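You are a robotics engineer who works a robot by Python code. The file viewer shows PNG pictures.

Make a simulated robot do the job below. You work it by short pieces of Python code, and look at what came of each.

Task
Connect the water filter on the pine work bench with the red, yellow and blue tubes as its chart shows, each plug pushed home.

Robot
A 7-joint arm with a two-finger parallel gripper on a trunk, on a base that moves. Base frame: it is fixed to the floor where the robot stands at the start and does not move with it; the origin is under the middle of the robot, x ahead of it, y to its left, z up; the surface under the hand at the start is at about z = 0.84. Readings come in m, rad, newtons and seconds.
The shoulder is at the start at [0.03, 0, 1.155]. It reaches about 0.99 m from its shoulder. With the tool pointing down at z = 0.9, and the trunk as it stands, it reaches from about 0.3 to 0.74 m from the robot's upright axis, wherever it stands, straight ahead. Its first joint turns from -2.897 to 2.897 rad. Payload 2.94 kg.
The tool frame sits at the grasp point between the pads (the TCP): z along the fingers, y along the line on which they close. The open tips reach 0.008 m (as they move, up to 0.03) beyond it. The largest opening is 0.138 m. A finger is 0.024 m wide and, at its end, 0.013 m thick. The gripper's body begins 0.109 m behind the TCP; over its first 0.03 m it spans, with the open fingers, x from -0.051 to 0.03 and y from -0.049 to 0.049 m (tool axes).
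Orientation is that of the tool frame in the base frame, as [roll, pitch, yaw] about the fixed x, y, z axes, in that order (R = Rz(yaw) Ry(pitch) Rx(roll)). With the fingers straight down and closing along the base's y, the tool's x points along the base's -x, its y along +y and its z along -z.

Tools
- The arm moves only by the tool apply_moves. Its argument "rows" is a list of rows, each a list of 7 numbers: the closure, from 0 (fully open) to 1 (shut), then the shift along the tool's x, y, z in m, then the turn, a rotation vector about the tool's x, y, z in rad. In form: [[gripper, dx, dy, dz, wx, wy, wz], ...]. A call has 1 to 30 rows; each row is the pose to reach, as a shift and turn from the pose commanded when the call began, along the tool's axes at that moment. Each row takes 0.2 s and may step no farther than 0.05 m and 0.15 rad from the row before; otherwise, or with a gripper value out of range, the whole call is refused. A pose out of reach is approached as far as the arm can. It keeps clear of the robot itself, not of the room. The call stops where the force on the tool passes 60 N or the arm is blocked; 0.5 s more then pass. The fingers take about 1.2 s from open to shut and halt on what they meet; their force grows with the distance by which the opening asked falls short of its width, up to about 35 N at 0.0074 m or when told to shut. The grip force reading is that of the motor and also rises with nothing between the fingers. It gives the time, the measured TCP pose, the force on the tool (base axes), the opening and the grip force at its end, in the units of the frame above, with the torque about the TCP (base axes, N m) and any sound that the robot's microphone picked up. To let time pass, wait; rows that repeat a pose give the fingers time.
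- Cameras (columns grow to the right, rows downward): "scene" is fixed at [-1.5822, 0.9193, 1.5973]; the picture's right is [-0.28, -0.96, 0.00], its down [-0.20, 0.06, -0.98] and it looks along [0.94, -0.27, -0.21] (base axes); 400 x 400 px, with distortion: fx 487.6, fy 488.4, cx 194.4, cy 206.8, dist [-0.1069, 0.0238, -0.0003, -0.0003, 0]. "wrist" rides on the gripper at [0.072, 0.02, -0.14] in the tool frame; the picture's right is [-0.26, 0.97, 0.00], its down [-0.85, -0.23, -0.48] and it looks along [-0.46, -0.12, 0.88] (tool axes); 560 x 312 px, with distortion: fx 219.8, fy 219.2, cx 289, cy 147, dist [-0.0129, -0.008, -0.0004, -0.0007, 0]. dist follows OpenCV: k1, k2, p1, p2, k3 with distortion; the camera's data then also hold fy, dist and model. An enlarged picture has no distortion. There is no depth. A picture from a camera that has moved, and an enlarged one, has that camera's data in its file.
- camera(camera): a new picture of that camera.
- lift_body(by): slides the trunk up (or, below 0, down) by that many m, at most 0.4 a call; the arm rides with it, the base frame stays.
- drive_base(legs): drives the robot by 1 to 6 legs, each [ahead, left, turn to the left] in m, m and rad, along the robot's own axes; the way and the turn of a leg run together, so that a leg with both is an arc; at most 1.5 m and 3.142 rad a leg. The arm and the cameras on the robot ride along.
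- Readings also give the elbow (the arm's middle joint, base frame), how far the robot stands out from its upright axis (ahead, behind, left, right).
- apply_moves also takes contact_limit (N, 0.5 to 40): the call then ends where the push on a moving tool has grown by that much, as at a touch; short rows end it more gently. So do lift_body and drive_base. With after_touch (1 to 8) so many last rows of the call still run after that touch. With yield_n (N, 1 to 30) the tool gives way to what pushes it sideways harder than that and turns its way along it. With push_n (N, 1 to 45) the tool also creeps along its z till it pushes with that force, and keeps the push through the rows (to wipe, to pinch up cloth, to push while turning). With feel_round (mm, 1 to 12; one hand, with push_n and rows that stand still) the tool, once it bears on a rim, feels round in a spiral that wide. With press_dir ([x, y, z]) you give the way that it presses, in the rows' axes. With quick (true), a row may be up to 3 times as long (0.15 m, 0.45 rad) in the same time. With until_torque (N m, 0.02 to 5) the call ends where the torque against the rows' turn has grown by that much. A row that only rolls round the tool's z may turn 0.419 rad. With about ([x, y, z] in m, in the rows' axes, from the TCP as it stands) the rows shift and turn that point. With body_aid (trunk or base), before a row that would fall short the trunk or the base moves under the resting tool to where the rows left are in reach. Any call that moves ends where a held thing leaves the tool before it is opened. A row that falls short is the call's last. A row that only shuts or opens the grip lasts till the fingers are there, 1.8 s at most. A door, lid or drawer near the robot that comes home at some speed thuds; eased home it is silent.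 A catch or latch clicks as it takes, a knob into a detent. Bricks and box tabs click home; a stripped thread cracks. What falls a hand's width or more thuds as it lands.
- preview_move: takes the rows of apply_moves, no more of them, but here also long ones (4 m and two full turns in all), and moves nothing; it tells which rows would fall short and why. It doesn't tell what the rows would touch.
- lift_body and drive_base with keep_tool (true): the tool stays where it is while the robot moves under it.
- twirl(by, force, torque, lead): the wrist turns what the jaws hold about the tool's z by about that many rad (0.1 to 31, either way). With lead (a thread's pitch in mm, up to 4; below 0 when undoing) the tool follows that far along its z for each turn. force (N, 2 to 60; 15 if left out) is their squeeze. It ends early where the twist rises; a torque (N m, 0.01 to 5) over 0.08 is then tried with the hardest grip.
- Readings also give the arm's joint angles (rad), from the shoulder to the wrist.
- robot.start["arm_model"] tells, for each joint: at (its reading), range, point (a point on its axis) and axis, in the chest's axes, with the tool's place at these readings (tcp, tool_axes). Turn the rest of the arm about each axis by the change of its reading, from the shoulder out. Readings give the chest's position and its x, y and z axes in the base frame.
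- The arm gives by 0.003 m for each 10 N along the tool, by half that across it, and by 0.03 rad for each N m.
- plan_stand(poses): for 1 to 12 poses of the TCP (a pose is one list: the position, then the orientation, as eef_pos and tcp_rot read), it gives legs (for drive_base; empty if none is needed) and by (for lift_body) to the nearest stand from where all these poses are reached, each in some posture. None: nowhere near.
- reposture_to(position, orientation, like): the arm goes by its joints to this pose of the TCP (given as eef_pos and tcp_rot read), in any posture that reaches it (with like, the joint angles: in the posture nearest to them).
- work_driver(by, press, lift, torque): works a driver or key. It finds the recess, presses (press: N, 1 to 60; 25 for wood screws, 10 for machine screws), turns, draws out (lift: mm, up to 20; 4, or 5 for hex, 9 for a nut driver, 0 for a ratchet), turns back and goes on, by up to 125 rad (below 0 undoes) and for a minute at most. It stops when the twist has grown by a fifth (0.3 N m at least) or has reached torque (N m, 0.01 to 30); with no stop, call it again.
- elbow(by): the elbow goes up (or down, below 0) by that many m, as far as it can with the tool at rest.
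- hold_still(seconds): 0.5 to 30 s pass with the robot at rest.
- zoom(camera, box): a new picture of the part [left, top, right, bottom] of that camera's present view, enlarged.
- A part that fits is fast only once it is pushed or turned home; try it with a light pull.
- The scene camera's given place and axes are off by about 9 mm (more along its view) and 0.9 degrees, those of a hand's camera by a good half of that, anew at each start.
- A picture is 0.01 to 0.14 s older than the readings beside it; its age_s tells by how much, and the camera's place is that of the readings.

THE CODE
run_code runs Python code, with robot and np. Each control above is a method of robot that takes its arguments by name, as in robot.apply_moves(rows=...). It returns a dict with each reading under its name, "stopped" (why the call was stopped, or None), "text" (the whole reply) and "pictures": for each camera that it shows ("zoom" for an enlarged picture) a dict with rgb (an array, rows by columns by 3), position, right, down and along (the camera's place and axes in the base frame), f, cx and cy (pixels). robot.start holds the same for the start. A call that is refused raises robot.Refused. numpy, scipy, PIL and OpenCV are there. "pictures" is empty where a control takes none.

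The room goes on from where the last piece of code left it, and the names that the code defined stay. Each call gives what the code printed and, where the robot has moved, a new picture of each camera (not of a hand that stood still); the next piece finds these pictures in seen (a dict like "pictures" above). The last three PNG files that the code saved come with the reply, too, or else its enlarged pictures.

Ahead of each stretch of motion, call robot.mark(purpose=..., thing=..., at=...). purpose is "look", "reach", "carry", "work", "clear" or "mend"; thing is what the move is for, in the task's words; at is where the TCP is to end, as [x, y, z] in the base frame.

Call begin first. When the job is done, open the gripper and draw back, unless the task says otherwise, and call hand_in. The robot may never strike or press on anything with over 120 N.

Request:
begin()

```text
The code runs in /workdir/runs/start0.
time: 0.0
eef_pos: [0.4017, 0.1572, 1.3123]
tcp_rot: [3.14, -0.001, -3.14]
force: [-0.1, 0.0, -0.2]
wrist_torque: [0.0, -0.02, 0.01]
finger_gap: 0.138
grasp_force: 0.0
joint angles: [-0.412, 0.073, -0.01, 1.386, 0.0, 1.682, 0.401]
elbow: [0.0833, 0.0234, 1.5113]
trunk travel left (down, up): [-0.375, 0.079]
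robot x, y, heading: [-0.0026, -0.002, -0.0]
stands out: [0.453, 0.283, 0.283, 0.283]
chest position: [0.0, -0.0006, 1.1545]
chest axes: [[1.0, 0.0, 0.0], [0.0, 1.0, 0.0], [0.0, 0.0, 1.0]]
at 0 s; pictures: scene, wrist
```

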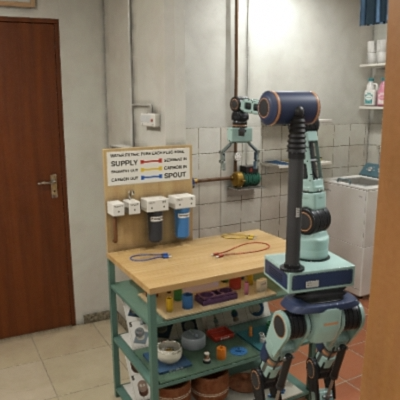

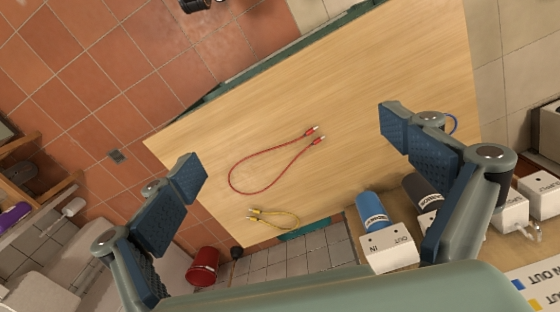

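```python
from PIL import Image
import json
print(robot.start.keys())
print({k:v for k,v in robot.start.items() if k not in ('pictures','text')})
for c,p in robot.start['pictures'].items():
    print(c,{k:v for k,v in p.items() if k!='rgb'})
z1=robot.zoom(camera='scene',box=[95,140,205,250])
z2=robot.zoom(camera='scene',box=[100,185,170,255])
z3=robot.zoom(camera='scene',box=[110,200,290,300])
for i,z in enumerate((z1,z2,z3)):
    Image.fromarray(z['pictures']['zoom']['rgb']).save(f'z{i}.png'); print(z['pictures']['zoom']['rgb'].shape,{k:v for k,v in z['pictures']['zoom'].items() if k!='rgb'})
print(z1['text'])
```

```text
dict_keys(['stopped', 'text', 'time', 'eef_pos', 'tcp_rot', 'force', 'wrist_torque', 'finger_gap', 'grasp_force', 'joint angles', 'elbow', 'trunk travel left (down, up)', 'robot x, y, heading', 'stands out', 'chest position', 'chest axes', 'pictures', 'arm_model'])
{'stopped': None, 'time': 0.0, 'eef_pos': [0.4017, 0.1572, 1.3123], 'tcp_rot': [3.14, -0.001, -3.14], 'force': [-0.1, 0.0, -0.2], 'wrist_torque': [0.0, -0.02, 0.01], 'finger_gap': 0.138, 'grasp_force': 0.0, 'joint angles': [-0.412, 0.073, -0.01, 1.386, 0.0, 1.682, 0.401], 'elbow': [0.0833, 0.0234, 1.5113], 'trunk travel left (down, up)': [-0.375, 0.079], 'robot x, y, heading': [-0.0026, -0.002, -0.0], 'stands out': [0.453, 0.283, 0.283, 0.283], 'chest position': [0.0, -0.0006, 1.1545], 'chest axes': [[1.0, 0.0, 0.0], [0.0, 1.0, 0.0], [0.0, 0.0, 1.0]], 'arm_model': {'at': [-0.41172, 0.07348, -0.01065, 1.38544, 0.0007, 1.68267, 0.40108], 'range': [[-2.86234, 2.86234], [-1.46608, 2.05949], [-2.56563, 2.56563], [0.03491, 2.56563], [-2.86234, 2.86234], [-2.00713, 2.00713], [-3.00197, 3.00197]], 'point': [[0.03, 0.0, -0.14], [0.03, 0.0, 0.0], [0.0373, 0.0032, 0.1077], [0.0856, 0.0239, 0.3565], [0.1846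, 0.0659, 0.403], [0.4023, 0.1583, 0.4296], [0.4023, 0.1583, 0.3596]], 'axis': [[0.0, 0.0, -1.0], [-0.4003, 0.9164, 0.0], [0.0672, 0.0294, 0.9973], [-0.3905, 0.9206, -0.0008], [0.9148, 0.3881, 0.1116], [-0.3906, 0.9206, -0.0001], [0.0001, -0.0001, -1.0]], 'slides': [False, False, False, False, False, False, False], 'tcp': [0.4023, 0.1583, 0.1576], 'tool_axes': [[-1.0, -0.0001, -0.0001], [-0.0001, 1.0, -0.0001], [0.0001, -0.0001, -1.0]]}}
scene {'position': array([-1.5822,  0.9193,  1.5973]), 'right': array([-0.278 , -0.9606,  0.    ]), 'down': array([-0.1978,  0.0573, -0.9786]), 'along': array([ 0.94 , -0.272, -0.206]), 'f': 487.6, 'cx': 194.4, 'cy': 206.8, 'fy': 488.4, 'dist': array([-0.1069,  0.0238, -0.0003, -0.0003,  0.    ]), 'model': 'radial', 'age_s': 0.078}
wrist {'position': array([0.3311, 0.1785, 1.4514]), 'right': array([2.625e-01, 9.649e-01, 2.000e-04]), 'down': array([ 0.8488, -0.231 ,  0.4756]), 'along': array([ 0.459 , -0.1248, -0.8796]), 'f': 219.8, 'cx': 289.0, 'cy': 147.0, 'fy': 219.2, 'dist': array([-0.0129, -0.008 , -0.0004, -0.0007,  0.    ]), 'model': 'radial', 'age_s': 0.093}
(400, 400, 3) {'position': array([-1.5822,  0.9193,  1.5973]), 'right': array([-0.278 , -0.9606,  0.    ]), 'down': array([-0.1978,  0.0573, -0.9786]), 'along': array([ 0.94 , -0.272, -0.206]), 'f': 1762.5, 'cx': 361.4, 'cy': 242.8, 'age_s': 0.078}
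(400, 400, 3) {'position': array([-1.5822,  0.9193,  1.5973]), 'right': array([-0.278 , -0.9606,  0.    ]), 'down': array([-0.1978,  0.0573, -0.9786]), 'along': array([ 0.94 , -0.272, -0.206]), 'f': 2767.2, 'cx': 538.5, 'cy': 124.5, 'age_s': 0.078}
(400, 400, 3) {'position': array([-1.5822,  0.9193,  1.5973]), 'right': array([-0.278 , -0.9606,  0.    ]), 'down': array([-0.1978,  0.0573, -0.9786]), 'along': array([ 0.94 , -0.272, -0.206]), 'f': 1075.2, 'cx': 187.4, 'cy': 103.9, 'age_s': 0.078}
3.61 times; it has an f, cx and cy of its own
at 0 s; pictures: z0.png, z1.png, z2.png
```

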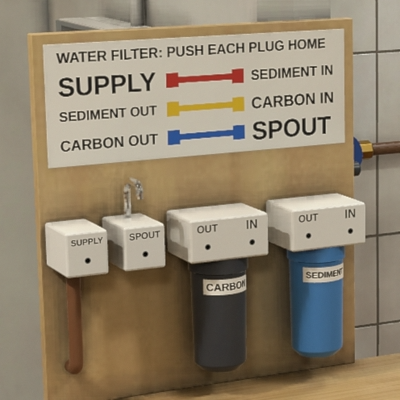

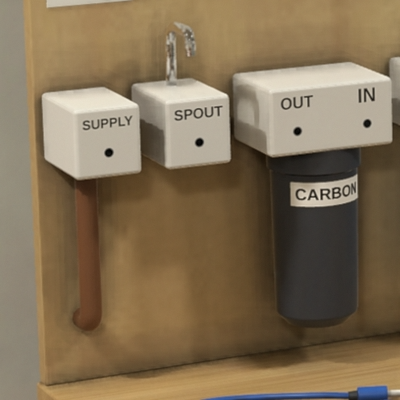

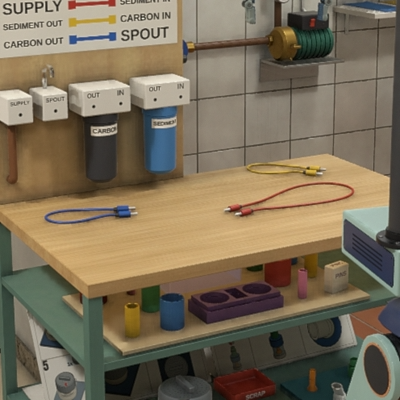

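```python
import cv2
def Z(cam,box,name=None):
    z=robot.zoom(camera=cam,box=box)['pictures']['zoom']
    if name: Image.fromarray(z['rgb']).save(name+'.png')
    return z
w0=robot.start['pictures']['wrist']; s0=robot.start['pictures']['scene']
zr=Z('wrist',[280,110,350,160],'a'); zy=Z('wrist',[230,190,310,240],'b'); zp=Z('wrist',[345,160,560,290],'c')
for z in (zr,zy,zp): print(z['rgb'].shape,{k:v for k,v in z.items() if k!='rgb'})
```

```text
(312, 560, 3) {'position': array([0.3311, 0.1785, 1.4514]), 'right': array([2.625e-01, 9.649e-01, 2.000e-04]), 'down': array([ 0.8488, -0.231 ,  0.4756]), 'along': array([ 0.459 , -0.1248, -0.8796]), 'f': 1365.1, 'cx': 117.8, 'cy': 230.7, 'age_s': 0.093}
(312, 560, 3) {'position': array([0.3311, 0.1785, 1.4514]), 'right': array([2.625e-01, 9.649e-01, 2.000e-04]), 'down': array([ 0.8488, -0.231 ,  0.4756]), 'along': array([ 0.459 , -0.1248, -0.8796]), 'f': 1357.4, 'cx': 397.5, 'cy': -266.6, 'age_s': 0.093}
(312, 560, 3) {'position': array([0.3311, 0.1785, 1.4514]), 'right': array([2.625e-01, 9.649e-01, 2.000e-04]), 'down': array([ 0.8488, -0.231 ,  0.4756]), 'along': array([ 0.459 , -0.1248, -0.8796]), 'f': 483.2, 'cx': -103.4, 'cy': -28.8, 'age_s': 0.093}
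at 0 s; pictures: a.png, b.png, c.png
```

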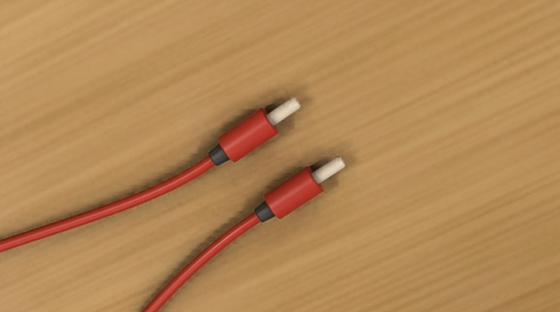

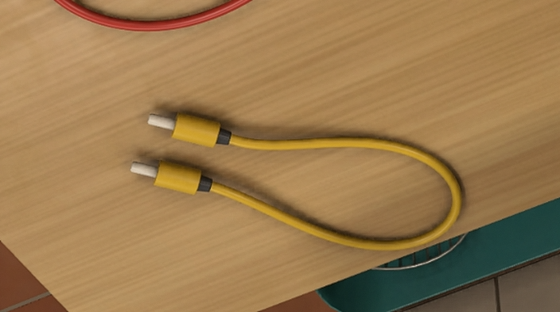

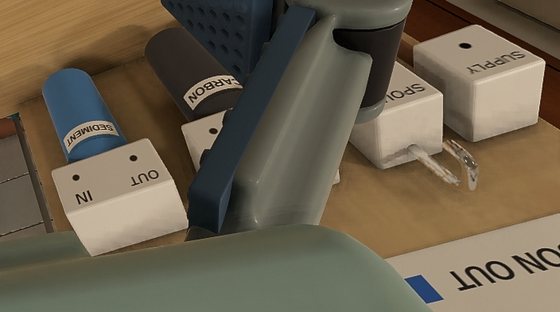

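```python
sb=Z('scene',[120,230,186,280],'a'); sr=Z('scene',[205,222,275,272],'b'); sp=Z('scene',[135,185,201,251],'c')
for z in (sb,sr,sp): print(z['rgb'].shape,{k:v for k,v in z.items() if k!='rgb'})
```

```text
(400, 400, 3) {'position': array([-1.5822,  0.9193,  1.5973]), 'right': array([-0.278 , -0.9606,  0.    ]), 'down': array([-0.1978,  0.0573, -0.9786]), 'along': array([ 0.94 , -0.272, -0.206]), 'f': 2940.6, 'cx': 450.5, 'cy': -91.5, 'age_s': 0.078}
(400, 400, 3) {'position': array([-1.5822,  0.9193,  1.5973]), 'right': array([-0.278 , -0.9606,  0.    ]), 'down': array([-0.1978,  0.0573, -0.9786]), 'along': array([ 0.94 , -0.272, -0.206]), 'f': 2767.2, 'cx': -60.0, 'cy': -28.8, 'age_s': 0.078}
(400, 400, 3) {'position': array([-1.5822,  0.9193,  1.5973]), 'right': array([-0.278 , -0.9606,  0.    ]), 'down': array([-0.1978,  0.0573, -0.9786]), 'along': array([ 0.94 , -0.272, -0.206]), 'f': 2948.3, 'cx': 360.1, 'cy': 132.1, 'age_s': 0.078}
at 0 s; pictures: a.png, b.png, c.png
```

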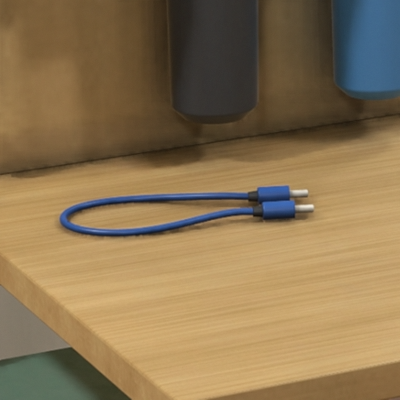

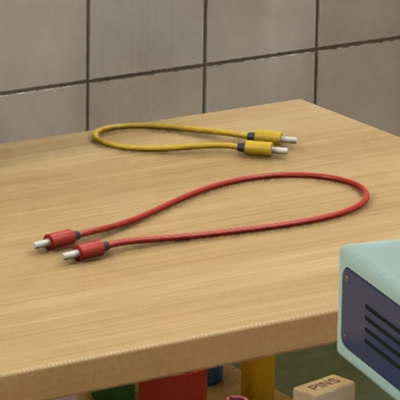

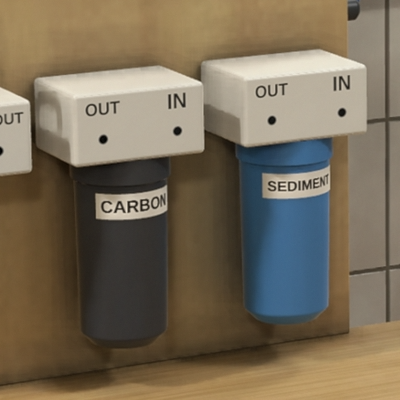

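```python
from scipy.spatial.transform import Rotation as Rot
np.set_printoptions(precision=4,suppress=True,linewidth=150)
def ray(p,uv):
    u,v=uv
    if 'dist' in p and p['dist'] is not None:
        K=np.array([[p['f'],0,p['cx']],[0,p.get('fy',p['f']),p['cy']],[0,0,1]])
        x,y=cv2.undistortPoints(np.array([[[u,v]]],float),K,np.array(p['dist'],float))[0,0]
    else:
        x,y=(u-p['cx'])/p['f'],(v-p['cy'])/p.get('fy',p['f'])
    d=x*np.array(p['right'])+y*np.array(p['down'])+np.array(p['along'])
    return np.array(p['position']),d/np.linalg.norm(d)
def tri(*obs):
    A=np.zeros((3,3));b=np.zeros(3);R=[]
    for p,uv in obs:
        o,d=ray(p,uv);M=np.eye(3)-np.outer(d,d);A+=M;b+=M@o;R.append((o,M))
    x=np.linalg.solve(A,b)
    return x,[float(np.linalg.norm(M@(x-o))) for o,M in R]
def onz(p,uv,z):
    o,d=ray(p,uv);return o+d*(z-o[2])/d[2]
def proj(p,X):
    q=np.array(X)-p['position'];c=np.array([q@p['right'],q@p['down'],q@p['along']])
    if 'dist' in p:
        K=np.array([[p['f'],0,p['cx']],[0,p.get('fy',p['f']),p['cy']],[0,0,1]])
        return cv2.projectPoints(c[None],np.zeros(3),np.zeros(3),K,np.array(p['dist'],float))[0][0,0]
    return np.array([p['cx']+p['f']*c[0]/c[2],p['cy']+p['f']*c[1]/c[2]])
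print('red A tip',tri((zr,(298,102)),(sr,(63,256))))
print('red B tip',tri((zr,(343,161)),(sr,(35,245))))
print('red A back',tri((zr,(212,160)),(sr,(110,245))))
print('red B back',tri((zr,(257,215)),(sr,(80,234))))
print('yel A tip',tri((zy,(149,120)),(sr,(287,151))))
print('yel B tip',tri((zy,(132,167)),(sr,(297,140))))
print('yel A back',tri((zy,(231,139)),(sr,(238,147))))
print('yel B back',tri((zy,(212,185)),(sr,(247,135))))
print('sed in',tri((zp,(76,177.5)),(sp,(342,112.5))))
print('sed out',tri((zp,(133.5,158)),(sp,(272,120.5))))
print('carb in',tri((zp,(213,130.5)),(sp,(177.5,131))))
print('supply',tri((zp,(465.5,45.5)),(z2['pictures']['zoom'],(108.5,152.5))))
print('corner',tri((w0,(143,141)),(s0,(296,243))))
for uv in [(143,141),(462,0),(480,150),(243,248),(345,210)]: print(uv,onz(w0,uv,0.84))
for uv in [(0,205),(92,285),(330,152)]: print(uv,onz(z3['pictures']['zoom'],uv,0.84))
for uv in [(307,192),(313,208),(250,196),(254,211),(62,218)]: print(uv,onz(sb,uv,0.848))
```

```text
red A tip (array([0.5901, 0.1874, 0.8652]), [0.007185173741285403, 0.00718517374128539])
red B tip (array([0.6246, 0.2017, 0.8663]), [0.0073690028371295214, 0.007369002837129617])
red A back (array([0.6077, 0.1402, 0.8655]), [0.009140781874018258, 0.009140781874018084])
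red B back (array([0.6415, 0.1553, 0.867 ]), [0.008261739132910123, 0.008261739132910235])
yel A tip (array([ 0.8432, -0.1238,  0.8641]), [0.012575382310399424, 0.012575382310399274])
yel B tip (array([ 0.8755, -0.1473,  0.8646]), [0.013495661976077445, 0.01349566197607734])
yel A back (array([ 0.8668, -0.0814,  0.8663]), [0.012842294004679016, 0.01284229400467876])
yel B back (array([ 0.8972, -0.1033,  0.8686]), [0.012881252576384004, 0.012881252576384096])
sed in (array([0.8122, 0.2462, 1.0936]), [0.004262063896969949, 0.004262063896969901])
sed out (array([0.8014, 0.3098, 1.0917]), [0.0027984929145246427, 0.002798492914524721])
carb in (array([0.787 , 0.3938, 1.089 ]), [0.0007288102283184248, 0.0007288102283184403])
supply (array([0.7448, 0.6283, 1.0829]), [0.002586582653693077, 0.002586582653693353])
corner (array([ 0.4794, -0.2191,  0.9475]), [0.02593377084154583, 0.025933770841545762])
(143, 141) [ 0.5094 -0.3442  0.84  ]
(462, 0) [0.3755 0.591  0.84  ]
(480, 150) [0.8237 0.6863 0.84  ]
(243, 248) [ 1.0695 -0.224   0.84  ]
(345, 210) [0.9658 0.224  0.84  ]
(0, 205) [0.8823 0.6673 0.84  ]
(92, 285) [0.3198 0.5576 0.84  ]
(330, 152) [ 1.1292 -0.2839  0.84  ]
(307, 192) [0.7492 0.3714 0.848 ]
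(313, 208) [0.7045 0.3769 0.848 ]
(250, 196) [0.7516 0.4203 0.848 ]
(254, 211) [0.7102 0.4259 0.848 ]
(62, 218) [0.7358 0.5821 0.848 ]
at 0 s; pictures: none, as the robot has not moved
```

```python
g1=Z('scene',[205,85,295,185],'a'); g2=Z('scene',[220,230,390,400],'b')
Image.fromarray(w0['rgb']).resize((1680,936),Image.LANCZOS).save('c.png')
```

```text
at 0 s; pictures: a.png, b.png, c.png
```

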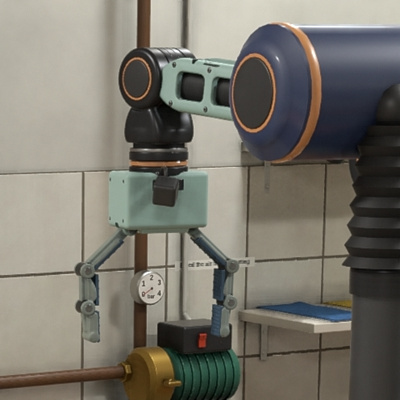

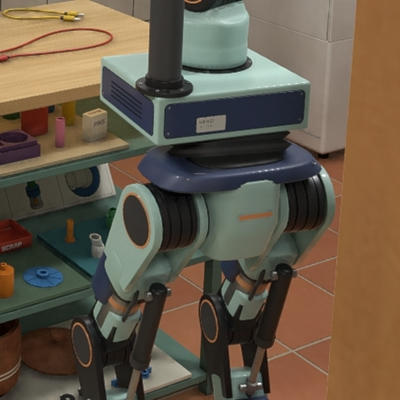

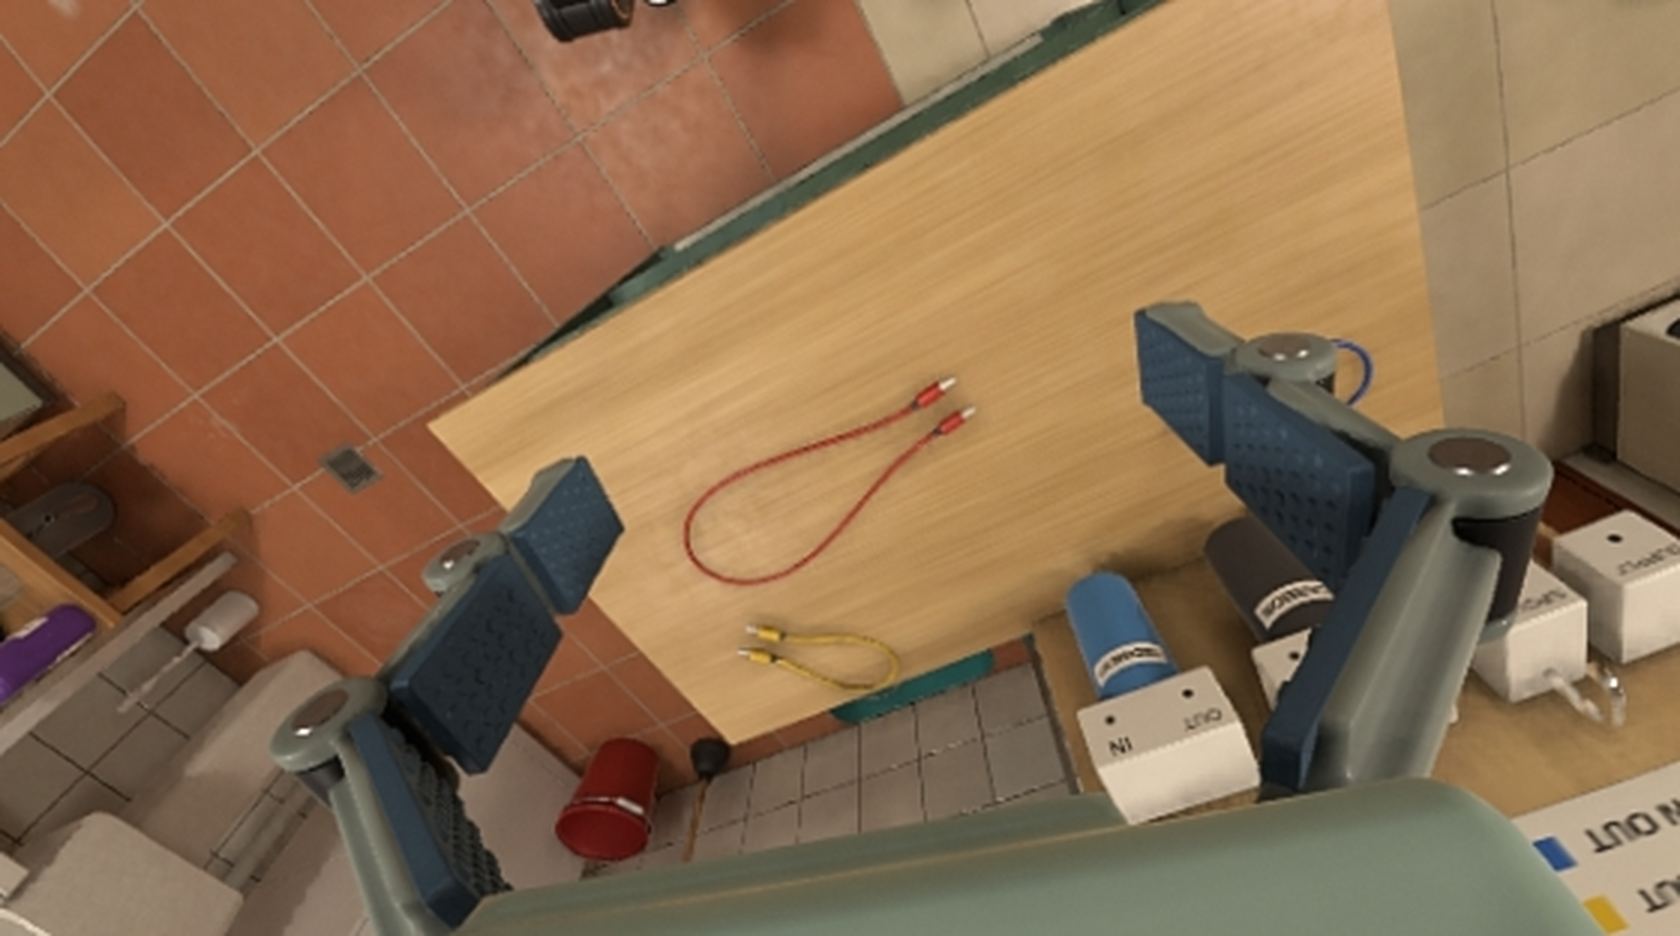

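```python
P=lambda x,y,z=0.84: onz(w0,((x+.5)/3-.5,(y+.5)/3-.5),z)
fa,fb=P(428,425),P(1165,0); la,lb=P(1388,0),P(1445,420); ra=P(728,743); ba=P(1030,622)
ang=lambda d: np.degrees(np.arctan2(d[1],d[0]))
print(fa,fb,ang(fb-fa)-90); print(la,lb,ang(lb-la)); print(ra,ang(ra-fa),np.linalg.norm(ra-fa)); print(ba,ang(ba-ra)-90)
def plen(p,pts,z=0.844):
    X=np.array([onz(p,q,z) for q in pts]);return np.linalg.norm(np.diff(X,axis=0),axis=1).sum()
print('yellow',plen(zy,[(231,139),(280,145),(330,143),(380,144),(420,155),(448,175),(459,200),(452,226),(425,241),(390,246),(350,242),(300,224),(255,202),(212,185)]))
red=np.array([(914,406),(870,428),(820,444),(770,461),(725,481),(697,505),(686,535),(695,563),(720,578),(752,582),(790,571),(825,545),(860,505),(895,465),(935,433)])/3
print('red',plen(w0,red))
print('blue',plen(sb,[(250,196),(200,196),(150,198),(100,202),(75,208),(64,217),(70,227),(95,232),(130,232),(170,226),(210,216),(254,211)]))
for nm,p,pts in [('redA',zr,[(298,102),(270,120),(226,150),(212,160)]),('redB',zr,[(343,161),(315,178),(270,207),(257,215)]),('yelA',zy,[(149,120),(175,124),(219,133),(231,139)])]:
    X=np.array([onz(p,q,0.849) for q in pts]);print(nm,X,np.linalg.norm(np.diff(X,axis=0),axis=1))
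print('dia',np.linalg.norm(onz(zr,(262,108),0.849)-onz(zr,(278,133),0.849)), np.linalg.norm(onz(zr,(281,105),0.849)-onz(zr,(289,116),0.849)))
AM=robot.start['arm_model']
def fk(q,chest=np.zeros(3),Rc=np.eye(3)):
    R=np.eye(3);t=np.zeros(3);pts=[]
    for i in range(7):
        a=np.array(AM['axis'][i]);a=a/np.linalg.norm(a);p=np.array(AM['point'][i])
        pts.append(R@p+t)
        Ri=Rot.from_rotvec(a*(q[i]-AM['at'][i])).as_matrix()
        t=t+R@(p-Ri@p);R=R@Ri
    return chest+Rc@(R@np.array(AM['tcp'])+t),Rc@R@np.array(AM['tool_axes']).T,[chest+Rc@p for p in pts]
print(fk(np.zeros(7)))
```

```text
[ 0.5099 -0.3469  0.84  ] [0.3318 0.4188 0.84  ] 13.091346128613992
[0.375  0.5917 0.84  ] [0.7845 0.6851 0.84  ] 12.846896530560182
[ 1.0648 -0.2252  0.84  ] 12.374617501150105 0.5680622115960805
[0.9487 0.2189 0.84  ] 14.642854676800127
yellow 0.35624497528195853
red 0.719974781592749
blue 0.3736055667286783
redA [[0.6006 0.1944 0.849 ]
 [0.6063 0.1795 0.849 ]
 [0.6162 0.1555 0.849 ]
 [0.6197 0.1477 0.849 ]] [0.0159 0.026  0.0085]
redB [[0.637  0.2093 0.849 ]
 [0.6425 0.1943 0.849 ]
 [0.6524 0.1695 0.849 ]
 [0.6551 0.1623 0.849 ]] [0.016  0.0266 0.0077]
yelA [[ 0.8594 -0.1188  0.849 ]
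 [ 0.8665 -0.1049  0.849 ]
 [ 0.8803 -0.0819  0.849 ]
 [ 0.8869 -0.0765  0.849 ]] [0.0156 0.0268 0.0085]
dia 0.015547498328105229 0.007072803660014689
(array([0.03 , 0.   , 0.982]), array([[ 1.    , -0.0002, -0.    ],
       [ 0.0002,  1.    , -0.    ],
       [ 0.    ,  0.    ,  1.    ]]), [array([ 0.03,  0.  , -0.14]), array([0.03, 0.  , 0.  ]), array([0.03 , 0.   , 0.108]), array([0.0642, 0.    , 0.36  ]), array([ 0.03 , -0.   ,  0.472]), array([0.03, 0.  , 0.71]), array([0.03, 0.  , 0.78])])
at 0 s; pictures: none, as the robot has not moved
```

```python
TH=np.radians(12.8)
U=np.array([np.cos(TH),np.sin(TH),0]);V=np.array([-np.sin(TH),np.cos(TH),0]);ZZ=np.array([0,0,1.])
B=lambda u,v,z: u*U+v*V+z*ZZ
toB=lambda X: np.array([np.dot(X,U),np.dot(X,V),X[2]])
def Rtool(psi,al):
    p=np.array([np.cos(psi),np.sin(psi),0]);z=np.sin(al)*p-np.cos(al)*ZZ;x=-(np.cos(al)*p+np.sin(al)*ZZ)
    return np.column_stack([x,np.cross(z,x),z])
st=robot.start
def pose(r=None):
    r=r or st
    return np.array(r['eef_pos']),Rot.from_euler('xyz',r['tcp_rot']).as_matrix()
def show(r):
    p,R=pose(r)
    print('t',r['time'],'stopped',r['stopped'],'| pos',p,'uvz',toB(p),'rot',r['tcp_rot'],'\n  F',r['force'],'T',r['wrist_torque'],'gap',r['finger_gap'],'grip',r['grasp_force'],'\n  q',r['joint angles'],'base',r['robot x, y, heading'],'trunk',r['trunk travel left (down, up)'])
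def leg_to(u,v,h=TH):
    x,y,h0=st['robot x, y, heading'];d=B(u,v,0)[:2]-np.array([x,y]);dh=h-h0;a=h0+dh/2
    k=1/np.sinc(dh/2/np.pi)
    return [float(k*(np.cos(a)*d[0]+np.sin(a)*d[1])),float(k*(-np.sin(a)*d[0]+np.cos(a)*d[1])),float(dh)]
VIEWS={'start':dict(pose=pose(robot.start),pic=w0)}
leg=leg_to(0.10,0.28);print(leg)
robot.mark(purpose='reach',thing='blue tube',at=[0.70,0.41,0.87])
st=robot.drive_base(legs=[leg]);show(st);print(st['text'])
```

```text
[0.07112002874923691, 0.29170585750323436, 0.2234021442552742]
t 3.2 stopped None | pos [0.3946 0.5421 1.3115] uvz [0.5049 0.4412 1.3115] rot [-3.141, 0.0, -2.922] 
  F [-0.4, -0.2, -0.1] T [0.03, -0.02, 0.0] gap 0.138 grip 0.1 
  q [-0.412, 0.073, -0.01, 1.386, 0.0, 1.682, 0.401] base [0.0349, 0.2998, 0.216] trunk [-0.375, 0.079]
time: 3.2
eef_pos: [0.3946, 0.5421, 1.3115]
tcp_rot: [-3.141, 0.0, -2.922]
force: [-0.4, -0.2, -0.1]
wrist_torque: [0.03, -0.02, 0.0]
finger_gap: 0.138
grasp_force: 0.1
joint angles: [-0.412, 0.073, -0.01, 1.386, 0.0, 1.682, 0.401]
elbow: [0.1175, 0.3441, 1.5094]
trunk travel left (down, up): [-0.375, 0.079]
robot x, y, heading: [0.0349, 0.2998, 0.216]
stands out: [0.453, 0.283, 0.283, 0.283]
chest position: [0.0362, 0.3008, 1.1544]
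chest axes: [[0.9765, 0.2154, -0.0001], [-0.2154, 0.9765, 0.0002], [0.0001, -0.0002, 1.0]]
at 3 s; pictures: scene, wrist
```

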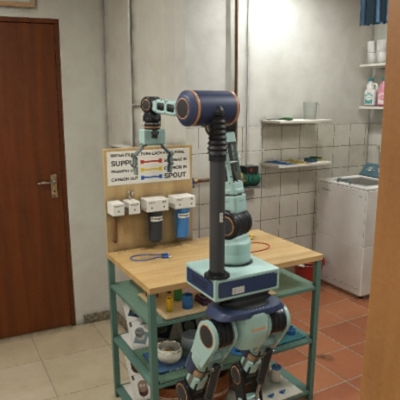

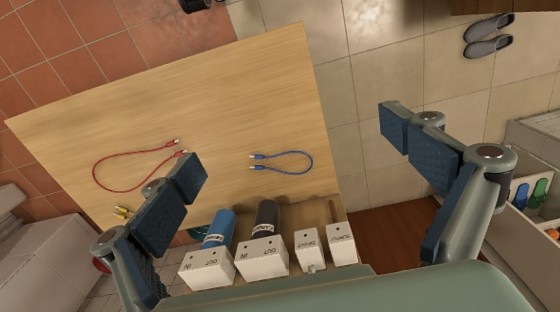

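```python
w1=seen['wrist'];VIEWS['stand1']=dict(pose=pose(),pic=w1)
b1=Z('wrist',[235,135,328,187],'a'); p1=Z('wrist',[172,228,292,295],'b'); p2=Z('wrist',[262,212,372,274],'c')
print({k:v for k,v in w1.items() if k!='rgb'})
def cam_in_tool(pic,ps):
    p,R=ps;return R.T@(pic['position']-p),R.T@np.column_stack([pic['right'],pic['down'],pic['along']])
print(cam_in_tool(w0,pose(robot.start)));print(cam_in_tool(w1,pose()))
```

```text
{'position': array([0.322 , 0.5454, 1.452 ]), 'right': array([ 0.047 ,  0.9989, -0.    ]), 'down': array([ 0.8779, -0.0413,  0.477 ]), 'along': array([ 0.4765, -0.0224, -0.8788]), 'f': 219.8, 'cx': 289.0, 'cy': 147.0, 'fy': 219.2, 'dist': array([-0.0129, -0.008 , -0.0004, -0.0007,  0.    ]), 'model': 'radial', 'age_s': 0.069}
(array([ 0.0707,  0.0216, -0.139 ]), array([[-0.264 , -0.848 , -0.4597],
       [ 0.9645, -0.2316, -0.1269],
       [ 0.0011, -0.4768,  0.8789]]))
(array([ 0.0701,  0.019 , -0.1405]), array([[-0.2635, -0.8478, -0.4602],
       [ 0.9647, -0.2318, -0.1251],
       [-0.0006, -0.4769,  0.8789]]))
at 3 s; pictures: a.png, b.png, c.png
```

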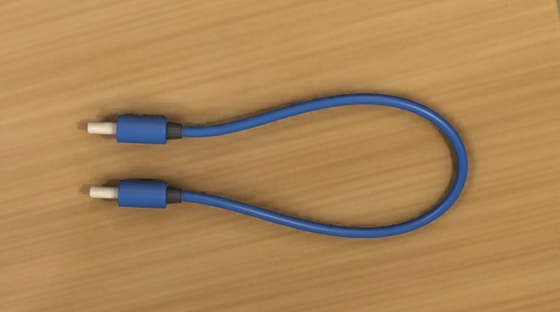

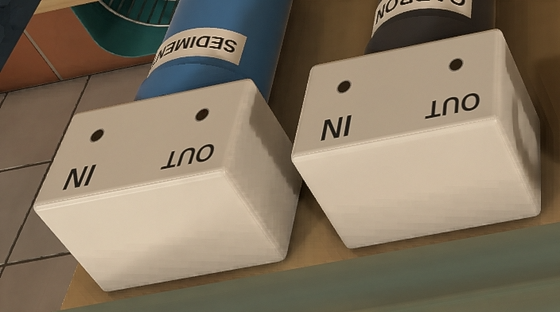

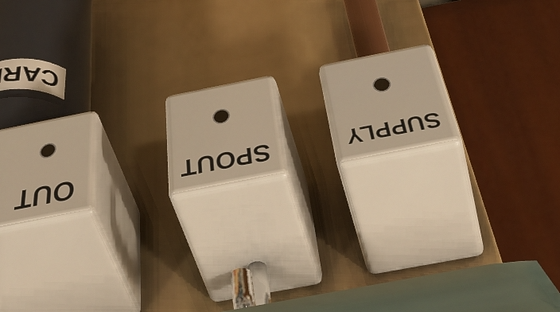

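```python
from scipy import ndimage as ndi
def blob(p,uv,r=14,dark=True):
    g=p['rgb'].astype(float).mean(2);u,v=int(round(uv[0])),int(round(uv[1]))
    x0,y0=max(u-r,0),max(v-r,0);w=g[y0:v+r+1,x0:u+r+1]
    bg=np.median(np.r_[w[0],w[-1],w[:,0],w[:,-1]]);fg=np.percentile(w[v-y0-2:v-y0+3,u-x0-2:u-x0+3],30)
    a=np.clip((bg-w)/(bg-fg),0,1);lab,n=ndi.label(a>0.5);m=ndi.binary_dilation(lab==lab[v-y0,u-x0],iterations=1)
    a=a*m;yy,xx=np.mgrid[:w.shape[0],:w.shape[1]]
    return (float((a*xx).sum()/a.sum()+x0),float((a*yy).sum()/a.sum()+y0))
o0={'sedin':(zp,(76,177)),'sedout':(zp,(133,158)),'carbin':(zp,(213,130)),'supply':(zp,(465,45))}
o1={'sedin':(p1,(97,135)),'sedout':(p1,(202,115)),'carbin':(p1,(343,87)),'carbout':(p1,(456,65)),'spout':(p2,(221,116)),'supply':(p2,(381,85))}
OBS=[]   # (view, name, normalised xy)
def nxy(p,uv):
    o,d=ray(p,uv);M=np.column_stack([p['right'],p['down'],p['along']]);c=np.linalg.solve(M,d);return c[:2]/c[2]
for k,(p,uv) in o0.items(): o0[k]=(p,blob(p,uv,8));OBS.append(('start',k,nxy(*o0[k])))
for k,(p,uv) in o1.items(): o1[k]=(p,blob(p,uv,12));OBS.append(('stand1',k,nxy(*o1[k])))
for k in o0:
    x,e=tri(o0[k],o1[k]);print(k,toB(x),e)
x,e=tri((w0,((428+.5)/3-.5,(425+.5)/3-.5)),(w1,(3.5,121)));print('corner',toB(x),e)
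for k in o1: print(k,toB(onz(*o1[k],1.075)))
for nm,pts in [('near',[(87,128),(117,129),(167,130),(182,131)]),('far',[(90,192),(118,193),(167,195),(182,196)])]:
    X=np.array([onz(b1,q,0.848) for q in pts]);print(nm,np.array([toB(x) for x in X]),ang(X[0]-X[-1]))
print(toB(onz(w1,(303,20),.84)),toB(onz(w1,(3.5,121),.84)))
```

```text
sedin [0.8886 0.0591 1.0713] [0.003984217334997404, 0.00398421733499724]
sedout [0.8885 0.1273 1.0707] [0.0039529635472577524, 0.003952963547257833]
carbin [0.8883 0.2164 1.07  ] [0.0039050435707004994, 0.0039050435707002774]
supply [0.8882 0.4605 1.0676] [0.003780995212551521, 0.003780995212551743]
corner [ 0.4237 -0.4419  0.8524] [0.004596676792256861, 0.004596676792256568]
sedin [0.8903 0.0593 1.075 ]
sedout [0.8895 0.1278 1.075 ]
carbin [0.8883 0.2172 1.075 ]
carbout [0.8875 0.2852 1.075 ]
spout [0.8864 0.3778 1.075 ]
supply [0.8853 0.4601 1.075 ]
near [[0.7499 0.241  0.848 ]
 [0.7548 0.2563 0.848 ]
 [0.7625 0.2819 0.848 ]
 [0.7653 0.2895 0.848 ]] -94.8074337735081
far [[0.789  0.2282 0.848 ]
 [0.7937 0.2429 0.848 ]
 [0.8022 0.2685 0.848 ]
 [0.805  0.2762 0.848 ]] -95.6873033946366
[0.4263 0.4982 0.84  ] [ 0.4279 -0.463   0.84  ]
at 3 s; pictures: none, as the robot has not moved
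```

```python
from scipy.interpolate import CubicSpline, PchipInterpolator
def rows_from(poses,grips,ref=None):
    p0,R0=ref or pose()
    return [[float(g),*map(float,R0.T@(p-p0)),*map(float,Rot.from_matrix(R0.T@R).as_rotvec())] for (p,R),g in zip(poses,grips)]
def psial(R):
    y=R[:,1];psi=np.arctan2(-y[0],y[1]);p=np.array([np.cos(psi),np.sin(psi),0]);return psi,np.arctan2(R[:,2]@p,-R[2,2])
def path(wps,vmax=0.042,wmax=0.125,ramp=4,psi0=None,start=None):
    """wps: list of (pos,psi,alpha); smooth curve from the present pose through them"""
    p0,R0=start or pose();ps,al=psial(R0)
    if psi0 is not None: ps+=2*np.pi*np.round((psi0-ps)/(2*np.pi))
    E=Rot.from_matrix(Rtool(ps,al).T@R0).as_rotvec()
    W=np.array([[*p0,ps,al]]+[[*w[0],w[1],w[2]] for w in wps])
    cost=lambda D: np.maximum(np.linalg.norm(D[:,:3],axis=1)/vmax,np.linalg.norm(D[:,3:],axis=1)/wmax)
    s=np.r_[0,np.cumsum(np.maximum(cost(np.diff(W,axis=0)),1e-3))]
    f=PchipInterpolator(s,W) if len(W)>2 else (lambda t: W[0]+np.outer(t/s[-1],W[1]-W[0]))
    t=np.linspace(0,s[-1],600);D=f(t);c=np.r_[0,np.cumsum(cost(np.diff(D,axis=0)))];L=c[-1]
    n=1
    while True:
        k=np.arange(n);v=np.minimum(1,np.minimum((k+1)/ramp,(n-k)/ramp))
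        if v.sum()>=L: break
        n+=1
    cs=np.cumsum(v)/v.sum()*L;Q=f(np.interp(cs,c,t))
    return [(q[:3],Rtool(q[3],q[4])@Rot.from_rotvec(E*(1-x/L)).as_matrix()) for q,x in zip(Q,cs)]
G=lambda gap: 1-gap/0.138
def go(poses,g,**kw):
    global st
    gs=list(g) if np.ndim(g) else [g]*len(poses)
    assert len(poses)<=30,len(poses)
    st=robot.apply_moves(rows=rows_from(poses,gs),**kw);show(st);return st
def prev(poses,g=0.8):
    print(robot.preview_move(rows=rows_from(poses,[g]*len(poses)))['text'])
AL=np.radians(22)
psiB=np.radians(-95);cB=B(0.7587,0.269,0.848);RB=Rtool(psiB,AL)
hover=cB-RB[:,2]*0.02+np.array([0,0,0.085])
ph=path([(hover,psiB,AL)]);print(len(ph));prev(ph)
RP=Rtool(TH,AL)
for v in (0.285,0.378):
    tp=B(0.875,v,1.07)-RP[:,2]*0.02
    prev([(hover,RB),(B(0.6,0.3,1.2),RP),(tp-0.05*U,RP),(tp,RP),(tp+0.015*U,RP)])
```

```text
19
every row is in reach
every row is in reach
every row is in reach
at 3 s; pictures: scene, wrist
```

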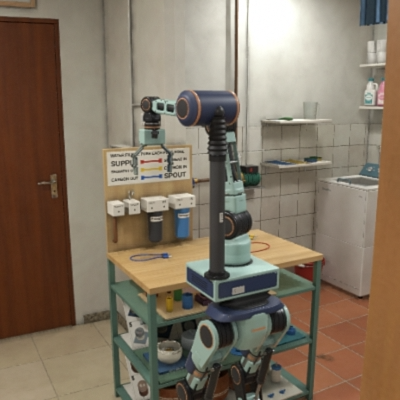

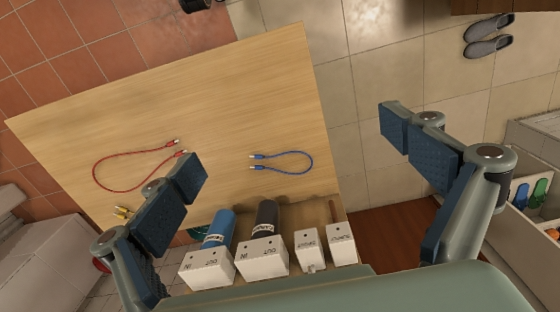

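```python
robot.mark(purpose='reach',thing='first plug of the blue tube',at=list(map(float,cB-RB[:,2]*0.02)))
gs=np.minimum(1,(np.arange(len(ph))+1)/10)*G(0.030)
r=go(ph,gs)
```

```text
t 7.5 stopped None | pos [0.6801 0.4373 0.9541] uvz [0.7601 0.2758 0.9541] rot [-3.139, 0.386, 1.479] 
  F [-0.2, -0.1, 0.5] T [0.0, -0.01, -0.03] gap 0.0303 grip 0.0 
  q [-0.29, 1.077, -0.363, 0.895, -0.037, 1.356, 1.977] base [0.0349, 0.3001, 0.216] trunk [-0.375, 0.079]
at 7 s; pictures: scene, wrist
```

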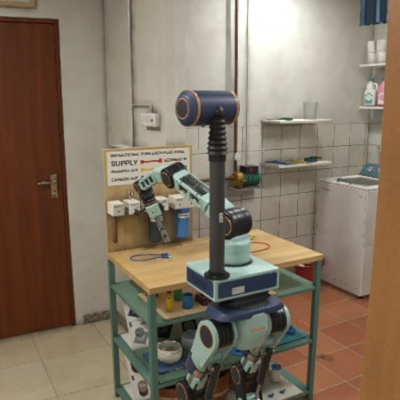

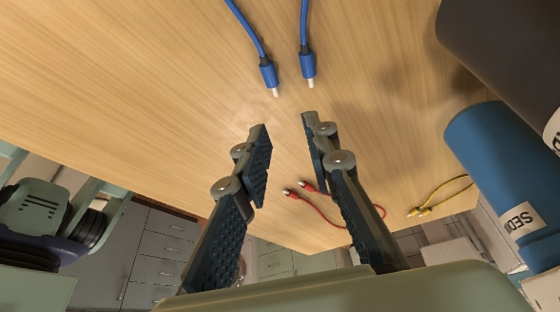

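```python
w2=seen['wrist'];VIEWS['hov1']=dict(pose=pose(),pic=w2)
h1=Z('wrist',[235,45,342,105],'a'); f1=Z('wrist',[205,100,385,215],'b'); h2=Z('wrist',[270,165,450,260],'c')
print(cam_in_tool(w2,pose()))
print(fk(st['joint angles'],np.array(st['chest position']),np.array(st['chest axes']).T)[0])
```

```text
(array([ 0.0725,  0.022 , -0.1413]), array([[-0.2628, -0.8493, -0.458 ],
       [ 0.9648, -0.2308, -0.1255],
       [ 0.0009, -0.4748,  0.8801]]))
[0.6814 0.4375 0.9542]
at 7 s; pictures: a.png, b.png, c.png
```

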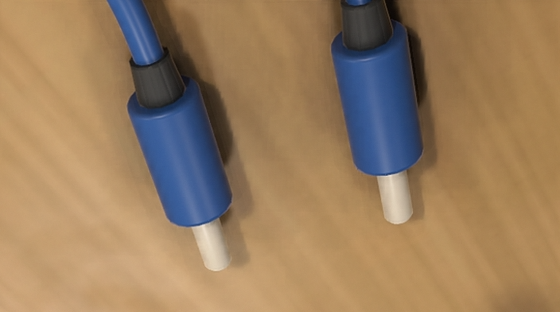

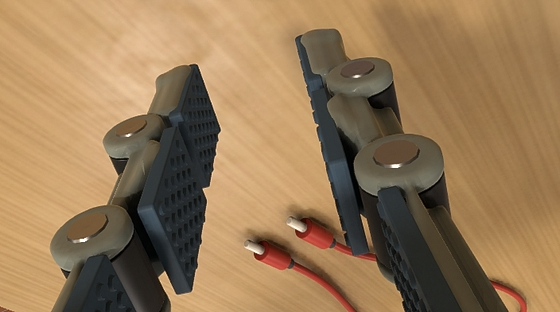

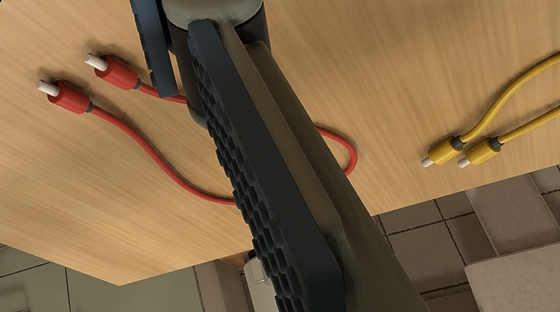

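```python
from scipy.optimize import least_squares
from scipy.spatial import ConvexHull
CT=np.array([0.072,0.02,-0.14]);CR=cam_in_tool(w0,(w0['position'],np.diag([-1.,1,-1])))[1]
u_,_,v_=np.linalg.svd(CR);CR=u_@v_
def camRT(pic):
    M=np.column_stack([pic['right'],pic['down'],pic['along']]);u_,_,v_=np.linalg.svd(M);return np.array(pic['position']),u_@v_
def toolest(name):
    # mean of the TCP reading and the TCP as the camera's data give it
    v=VIEWS[name];c,M=camRT(v['pic']);Rt=M@CR.T;pt=c-Rt@CT;p,R=v['pose']
    return (p+pt)/2,Rt
HE=np.zeros(6)
def camtrue(tp,he=None):
    he=HE if he is None else he
    p,R=tp;return p+R@(CT+he[:3]),R@CR@Rot.from_rotvec(he[3:]).as_matrix()
def pj(cam,pic,X):
    c=(np.atleast_2d(X)-cam[0])@cam[1];return np.c_[pic['cx']+pic['f']*c[:,0]/c[:,2],pic['cy']+pic['f']*c[:,1]/c[:,2]]
DIM=np.array([0.026,0.00775,0.016,0.0035])  # body length, body radius, pin length, pin radius
def axes_of(psi,pit):
    a=np.array([np.cos(psi)*np.cos(pit),np.sin(psi)*np.cos(pit),np.sin(pit)]);b=np.array([-np.sin(psi),np.cos(psi),0]);return a,b,np.cross(a,b)
ANG=np.linspace(0,2*np.pi,48,endpoint=False)
def cyl(c,a,b,n,s0,s1,r,rr=0.0):
    ring=np.outer(np.cos(ANG),b)+np.outer(np.sin(ANG),n)
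    if rr==0: return np.r_[c+a*s0+r*ring,c+a*s1+r*ring]
    return np.r_[c+a*s0+(r-rr)*ring,c+a*(s0+rr)+r*ring,c+a*(s1-rr)+r*ring,c+a*s1+(r-rr)*ring]
def plugparts(P,dim=None):
    L,r,Lp,rp=DIM if dim is None else dim
    a,b,n=axes_of(P[3],P[4]);c=P[:3]
    return [cyl(c,a,b,n,-L/2,L/2,r,0.0006),cyl(c,a,b,n,L/2,L/2+Lp,rp,0.0006),cyl(c,a,b,n,-L/2-0.008,-L/2,0.0046)]
def hull(q): h=ConvexHull(q);return q[h.vertices],h.equations
def sdist(eq,pts): return (pts@eq[:,:2].T+eq[:,2]).max(1)
def edgepts(pic,cam,P,rng=5,dim=None,mask=None):
    H=[hull(pj(cam,pic,X)) for X in plugparts(P,dim)]
    im=cv2.GaussianBlur(cv2.cvtColor(pic['rgb'],cv2.COLOR_RGB2LAB).astype(float),(0,0),0.8);im[...,0]*=0.45
    out=[]
    for i in (0,1):
        v=np.r_[H[i][0],H[i][0][:1]];s=np.r_[0,np.cumsum(np.linalg.norm(np.diff(v,axis=0),axis=1))]
        t=np.linspace(0,s[-1],60 if i==0 else 36,endpoint=False);q=np.c_[np.interp(t,s,v[:,0]),np.interp(t,s,v[:,1])]
        eq=H[i][1];nn=eq[(q@eq[:,:2].T+eq[:,2]).argmax(1),:2]
        ok=np.all([sdist(H[j][1],q)>2 for j in range(3) if j!=i],axis=0)
        pts=[]
        for a,n in zip(q[ok],nn[ok]):
            if mask is not None and not mask(a,i): continue
            d=np.arange(-rng,rng+.01,0.25);xy=a+np.outer(d,n)
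            if xy.min()<1 or xy[:,0].max()>im.shape[1]-2 or xy[:,1].max()>im.shape[0]-2: continue
            pr=np.array([ndi.map_coordinates(im[...,k],[xy[:,1],xy[:,0]],order=1) for k in range(3)]).T
            g=np.linalg.norm(pr[4:]-pr[:-4],axis=1);k=g.argmax()
            if 0<k<len(g)-1 and g[k]>2.5: pts.append(xy[k+2])
        out.append(np.array(pts).reshape(-1,2))
    return out
def plugres(pic,cam,P,E,dim=None):
    parts=plugparts(P,dim)
    return np.concatenate([sdist(hull(pj(cam,pic,parts[i]))[1],E[i]) if len(E[i]) else np.zeros(0) for i in (0,1)])
def overlay(pic,cam,Ps,name,Es=None,sc=2,marks=()):
    im=cv2.resize(pic['rgb'],None,fx=sc,fy=sc,interpolation=cv2.INTER_CUBIC)
    f=lambda q: np.round(((q+.5)*sc-.5)*8).astype(np.int32)
    for P in Ps:
        for X in plugparts(P)[:2]: cv2.polylines(im,[f(hull(pj(cam,pic,X))[0])],True,(0,255,0),1,cv2.LINE_AA,3)
    for E in Es or []:
        for q in np.r_[E[0],E[1]]: cv2.circle(im,tuple(map(int,f(q))),10,(255,0,255),-1,cv2.LINE_AA,3)
    for X in marks:
        cv2.circle(im,tuple(map(int,f(pj(cam,pic,X)[0]))),20,(255,0,0),-1,cv2.LINE_AA,3)
    if name: Image.fromarray(im).save(name+'.png')
    return im
def bp(cam,pic,uv,z):
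    d=cam[1]@np.array([(uv[0]-pic['cx'])/pic['f'],(uv[1]-pic['cy'])/pic['f'],1]);return cam[0]+d*(z-cam[0][2])/d[2]
def fit1(pic,cam,c_uv,tip_uv,z=0.848,mask=None,rngs=(7,4,3)):
    c=bp(cam,pic,c_uv,z);t=bp(cam,pic,tip_uv,z);P=np.r_[c,np.arctan2(*(t-c)[1::-1]),0]
    for rng in rngs:
        E=edgepts(pic,cam,P,rng,mask=mask)
        s=least_squares(lambda x:np.r_[plugres(pic,cam,x,E),(x[2]-z)/0.003,x[4]/0.05],P,loss='soft_l1',f_scale=0.6,x_scale=[1e-3]*3+[.02]*2);P=s.x
    return P,edgepts(pic,cam,P,2.5,mask=mask)
PL=[] # (view, plug, pic, edge points, first guess)
ims=[]
for view,pic,lst in [('hov1',h1,[('bn',(180,155),(217,262)),('bf',(377,100),(398,215))]),('stand1',b1,[('bn',(142,129),(88,128)),('bf',(142,194),(91,192))]),
                     ('start',zr,[('rn',(248,135),(298,102)),('rf',(293,193),(343,161))]),('start',zy,[('yn',(197,129),(149,120)),('yf',(179,177),(132,167))]),
                     ('hov1',f1,[('rn',(273,256),(248,245)),('rf',(317,234),(291,221))]),('hov1',h2,[('yn',(444,152),(424,164)),('yf',(480,153),(461,164))])]:
    cam=camtrue(toolest(view));Ps=[];Es=[]
    for nm,c,t in lst:
        P,E=fit1(pic,cam,c,t,rngs=(4,3,3));PL.append((view,nm,pic,E,P));Ps.append(P);Es.append(E);print(view,nm,toB(P[:3]),np.degrees(P[3:]),np.median(np.abs(plugres(pic,cam,P,E))))
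    ims.append(overlay(pic,cam,Ps,None,Es))
for i,n in enumerate('abc'): Image.fromarray(np.vstack(ims[2*i:2*i+2])).save(n+'.png')
```

```text
hov1 bn [0.746  0.2706 0.8392] [-96.3834  -0.6277] 0.25000000000004263
hov1 bf [0.7867 0.2567 0.8388] [-96.7854  -0.4585] 0.4999999999999929
stand1 bn [0.7614 0.2671 0.8396] [-93.9779  -0.9732] 0.5
stand1 bf [0.7994 0.2547 0.8427] [-93.6534  -1.4368] 0.7499999999999432
start rn [0.643  0.0248 0.8254] [112.1584  -0.406 ] 0.4999999999999858
start rf [0.6848 0.0313 0.8223] [112.0087  -0.6696] 0.5
start yn [ 0.844  -0.2978  0.832 ] [-124.5097   -0.1739] 0.5
start yf [ 0.8711 -0.3278  0.8341] [-124.1689   -0.0915] 0.5
hov1 rn [0.6423 0.0561 0.8615] [110.8691   3.9218] 0.4999999999999858
hov1 rf [0.6812 0.0654 0.8641] [112.5478   2.4189] 0.4999999999999716
hov1 yn [ 0.8229 -0.2353  0.8578] [-120.5276    0.2333] 0.5
hov1 yf [ 0.8482 -0.2729  0.8548] [-119.5039    0.1676] 0.4999999999999716
at 7 s; pictures: a.png, b.png, c.png
```

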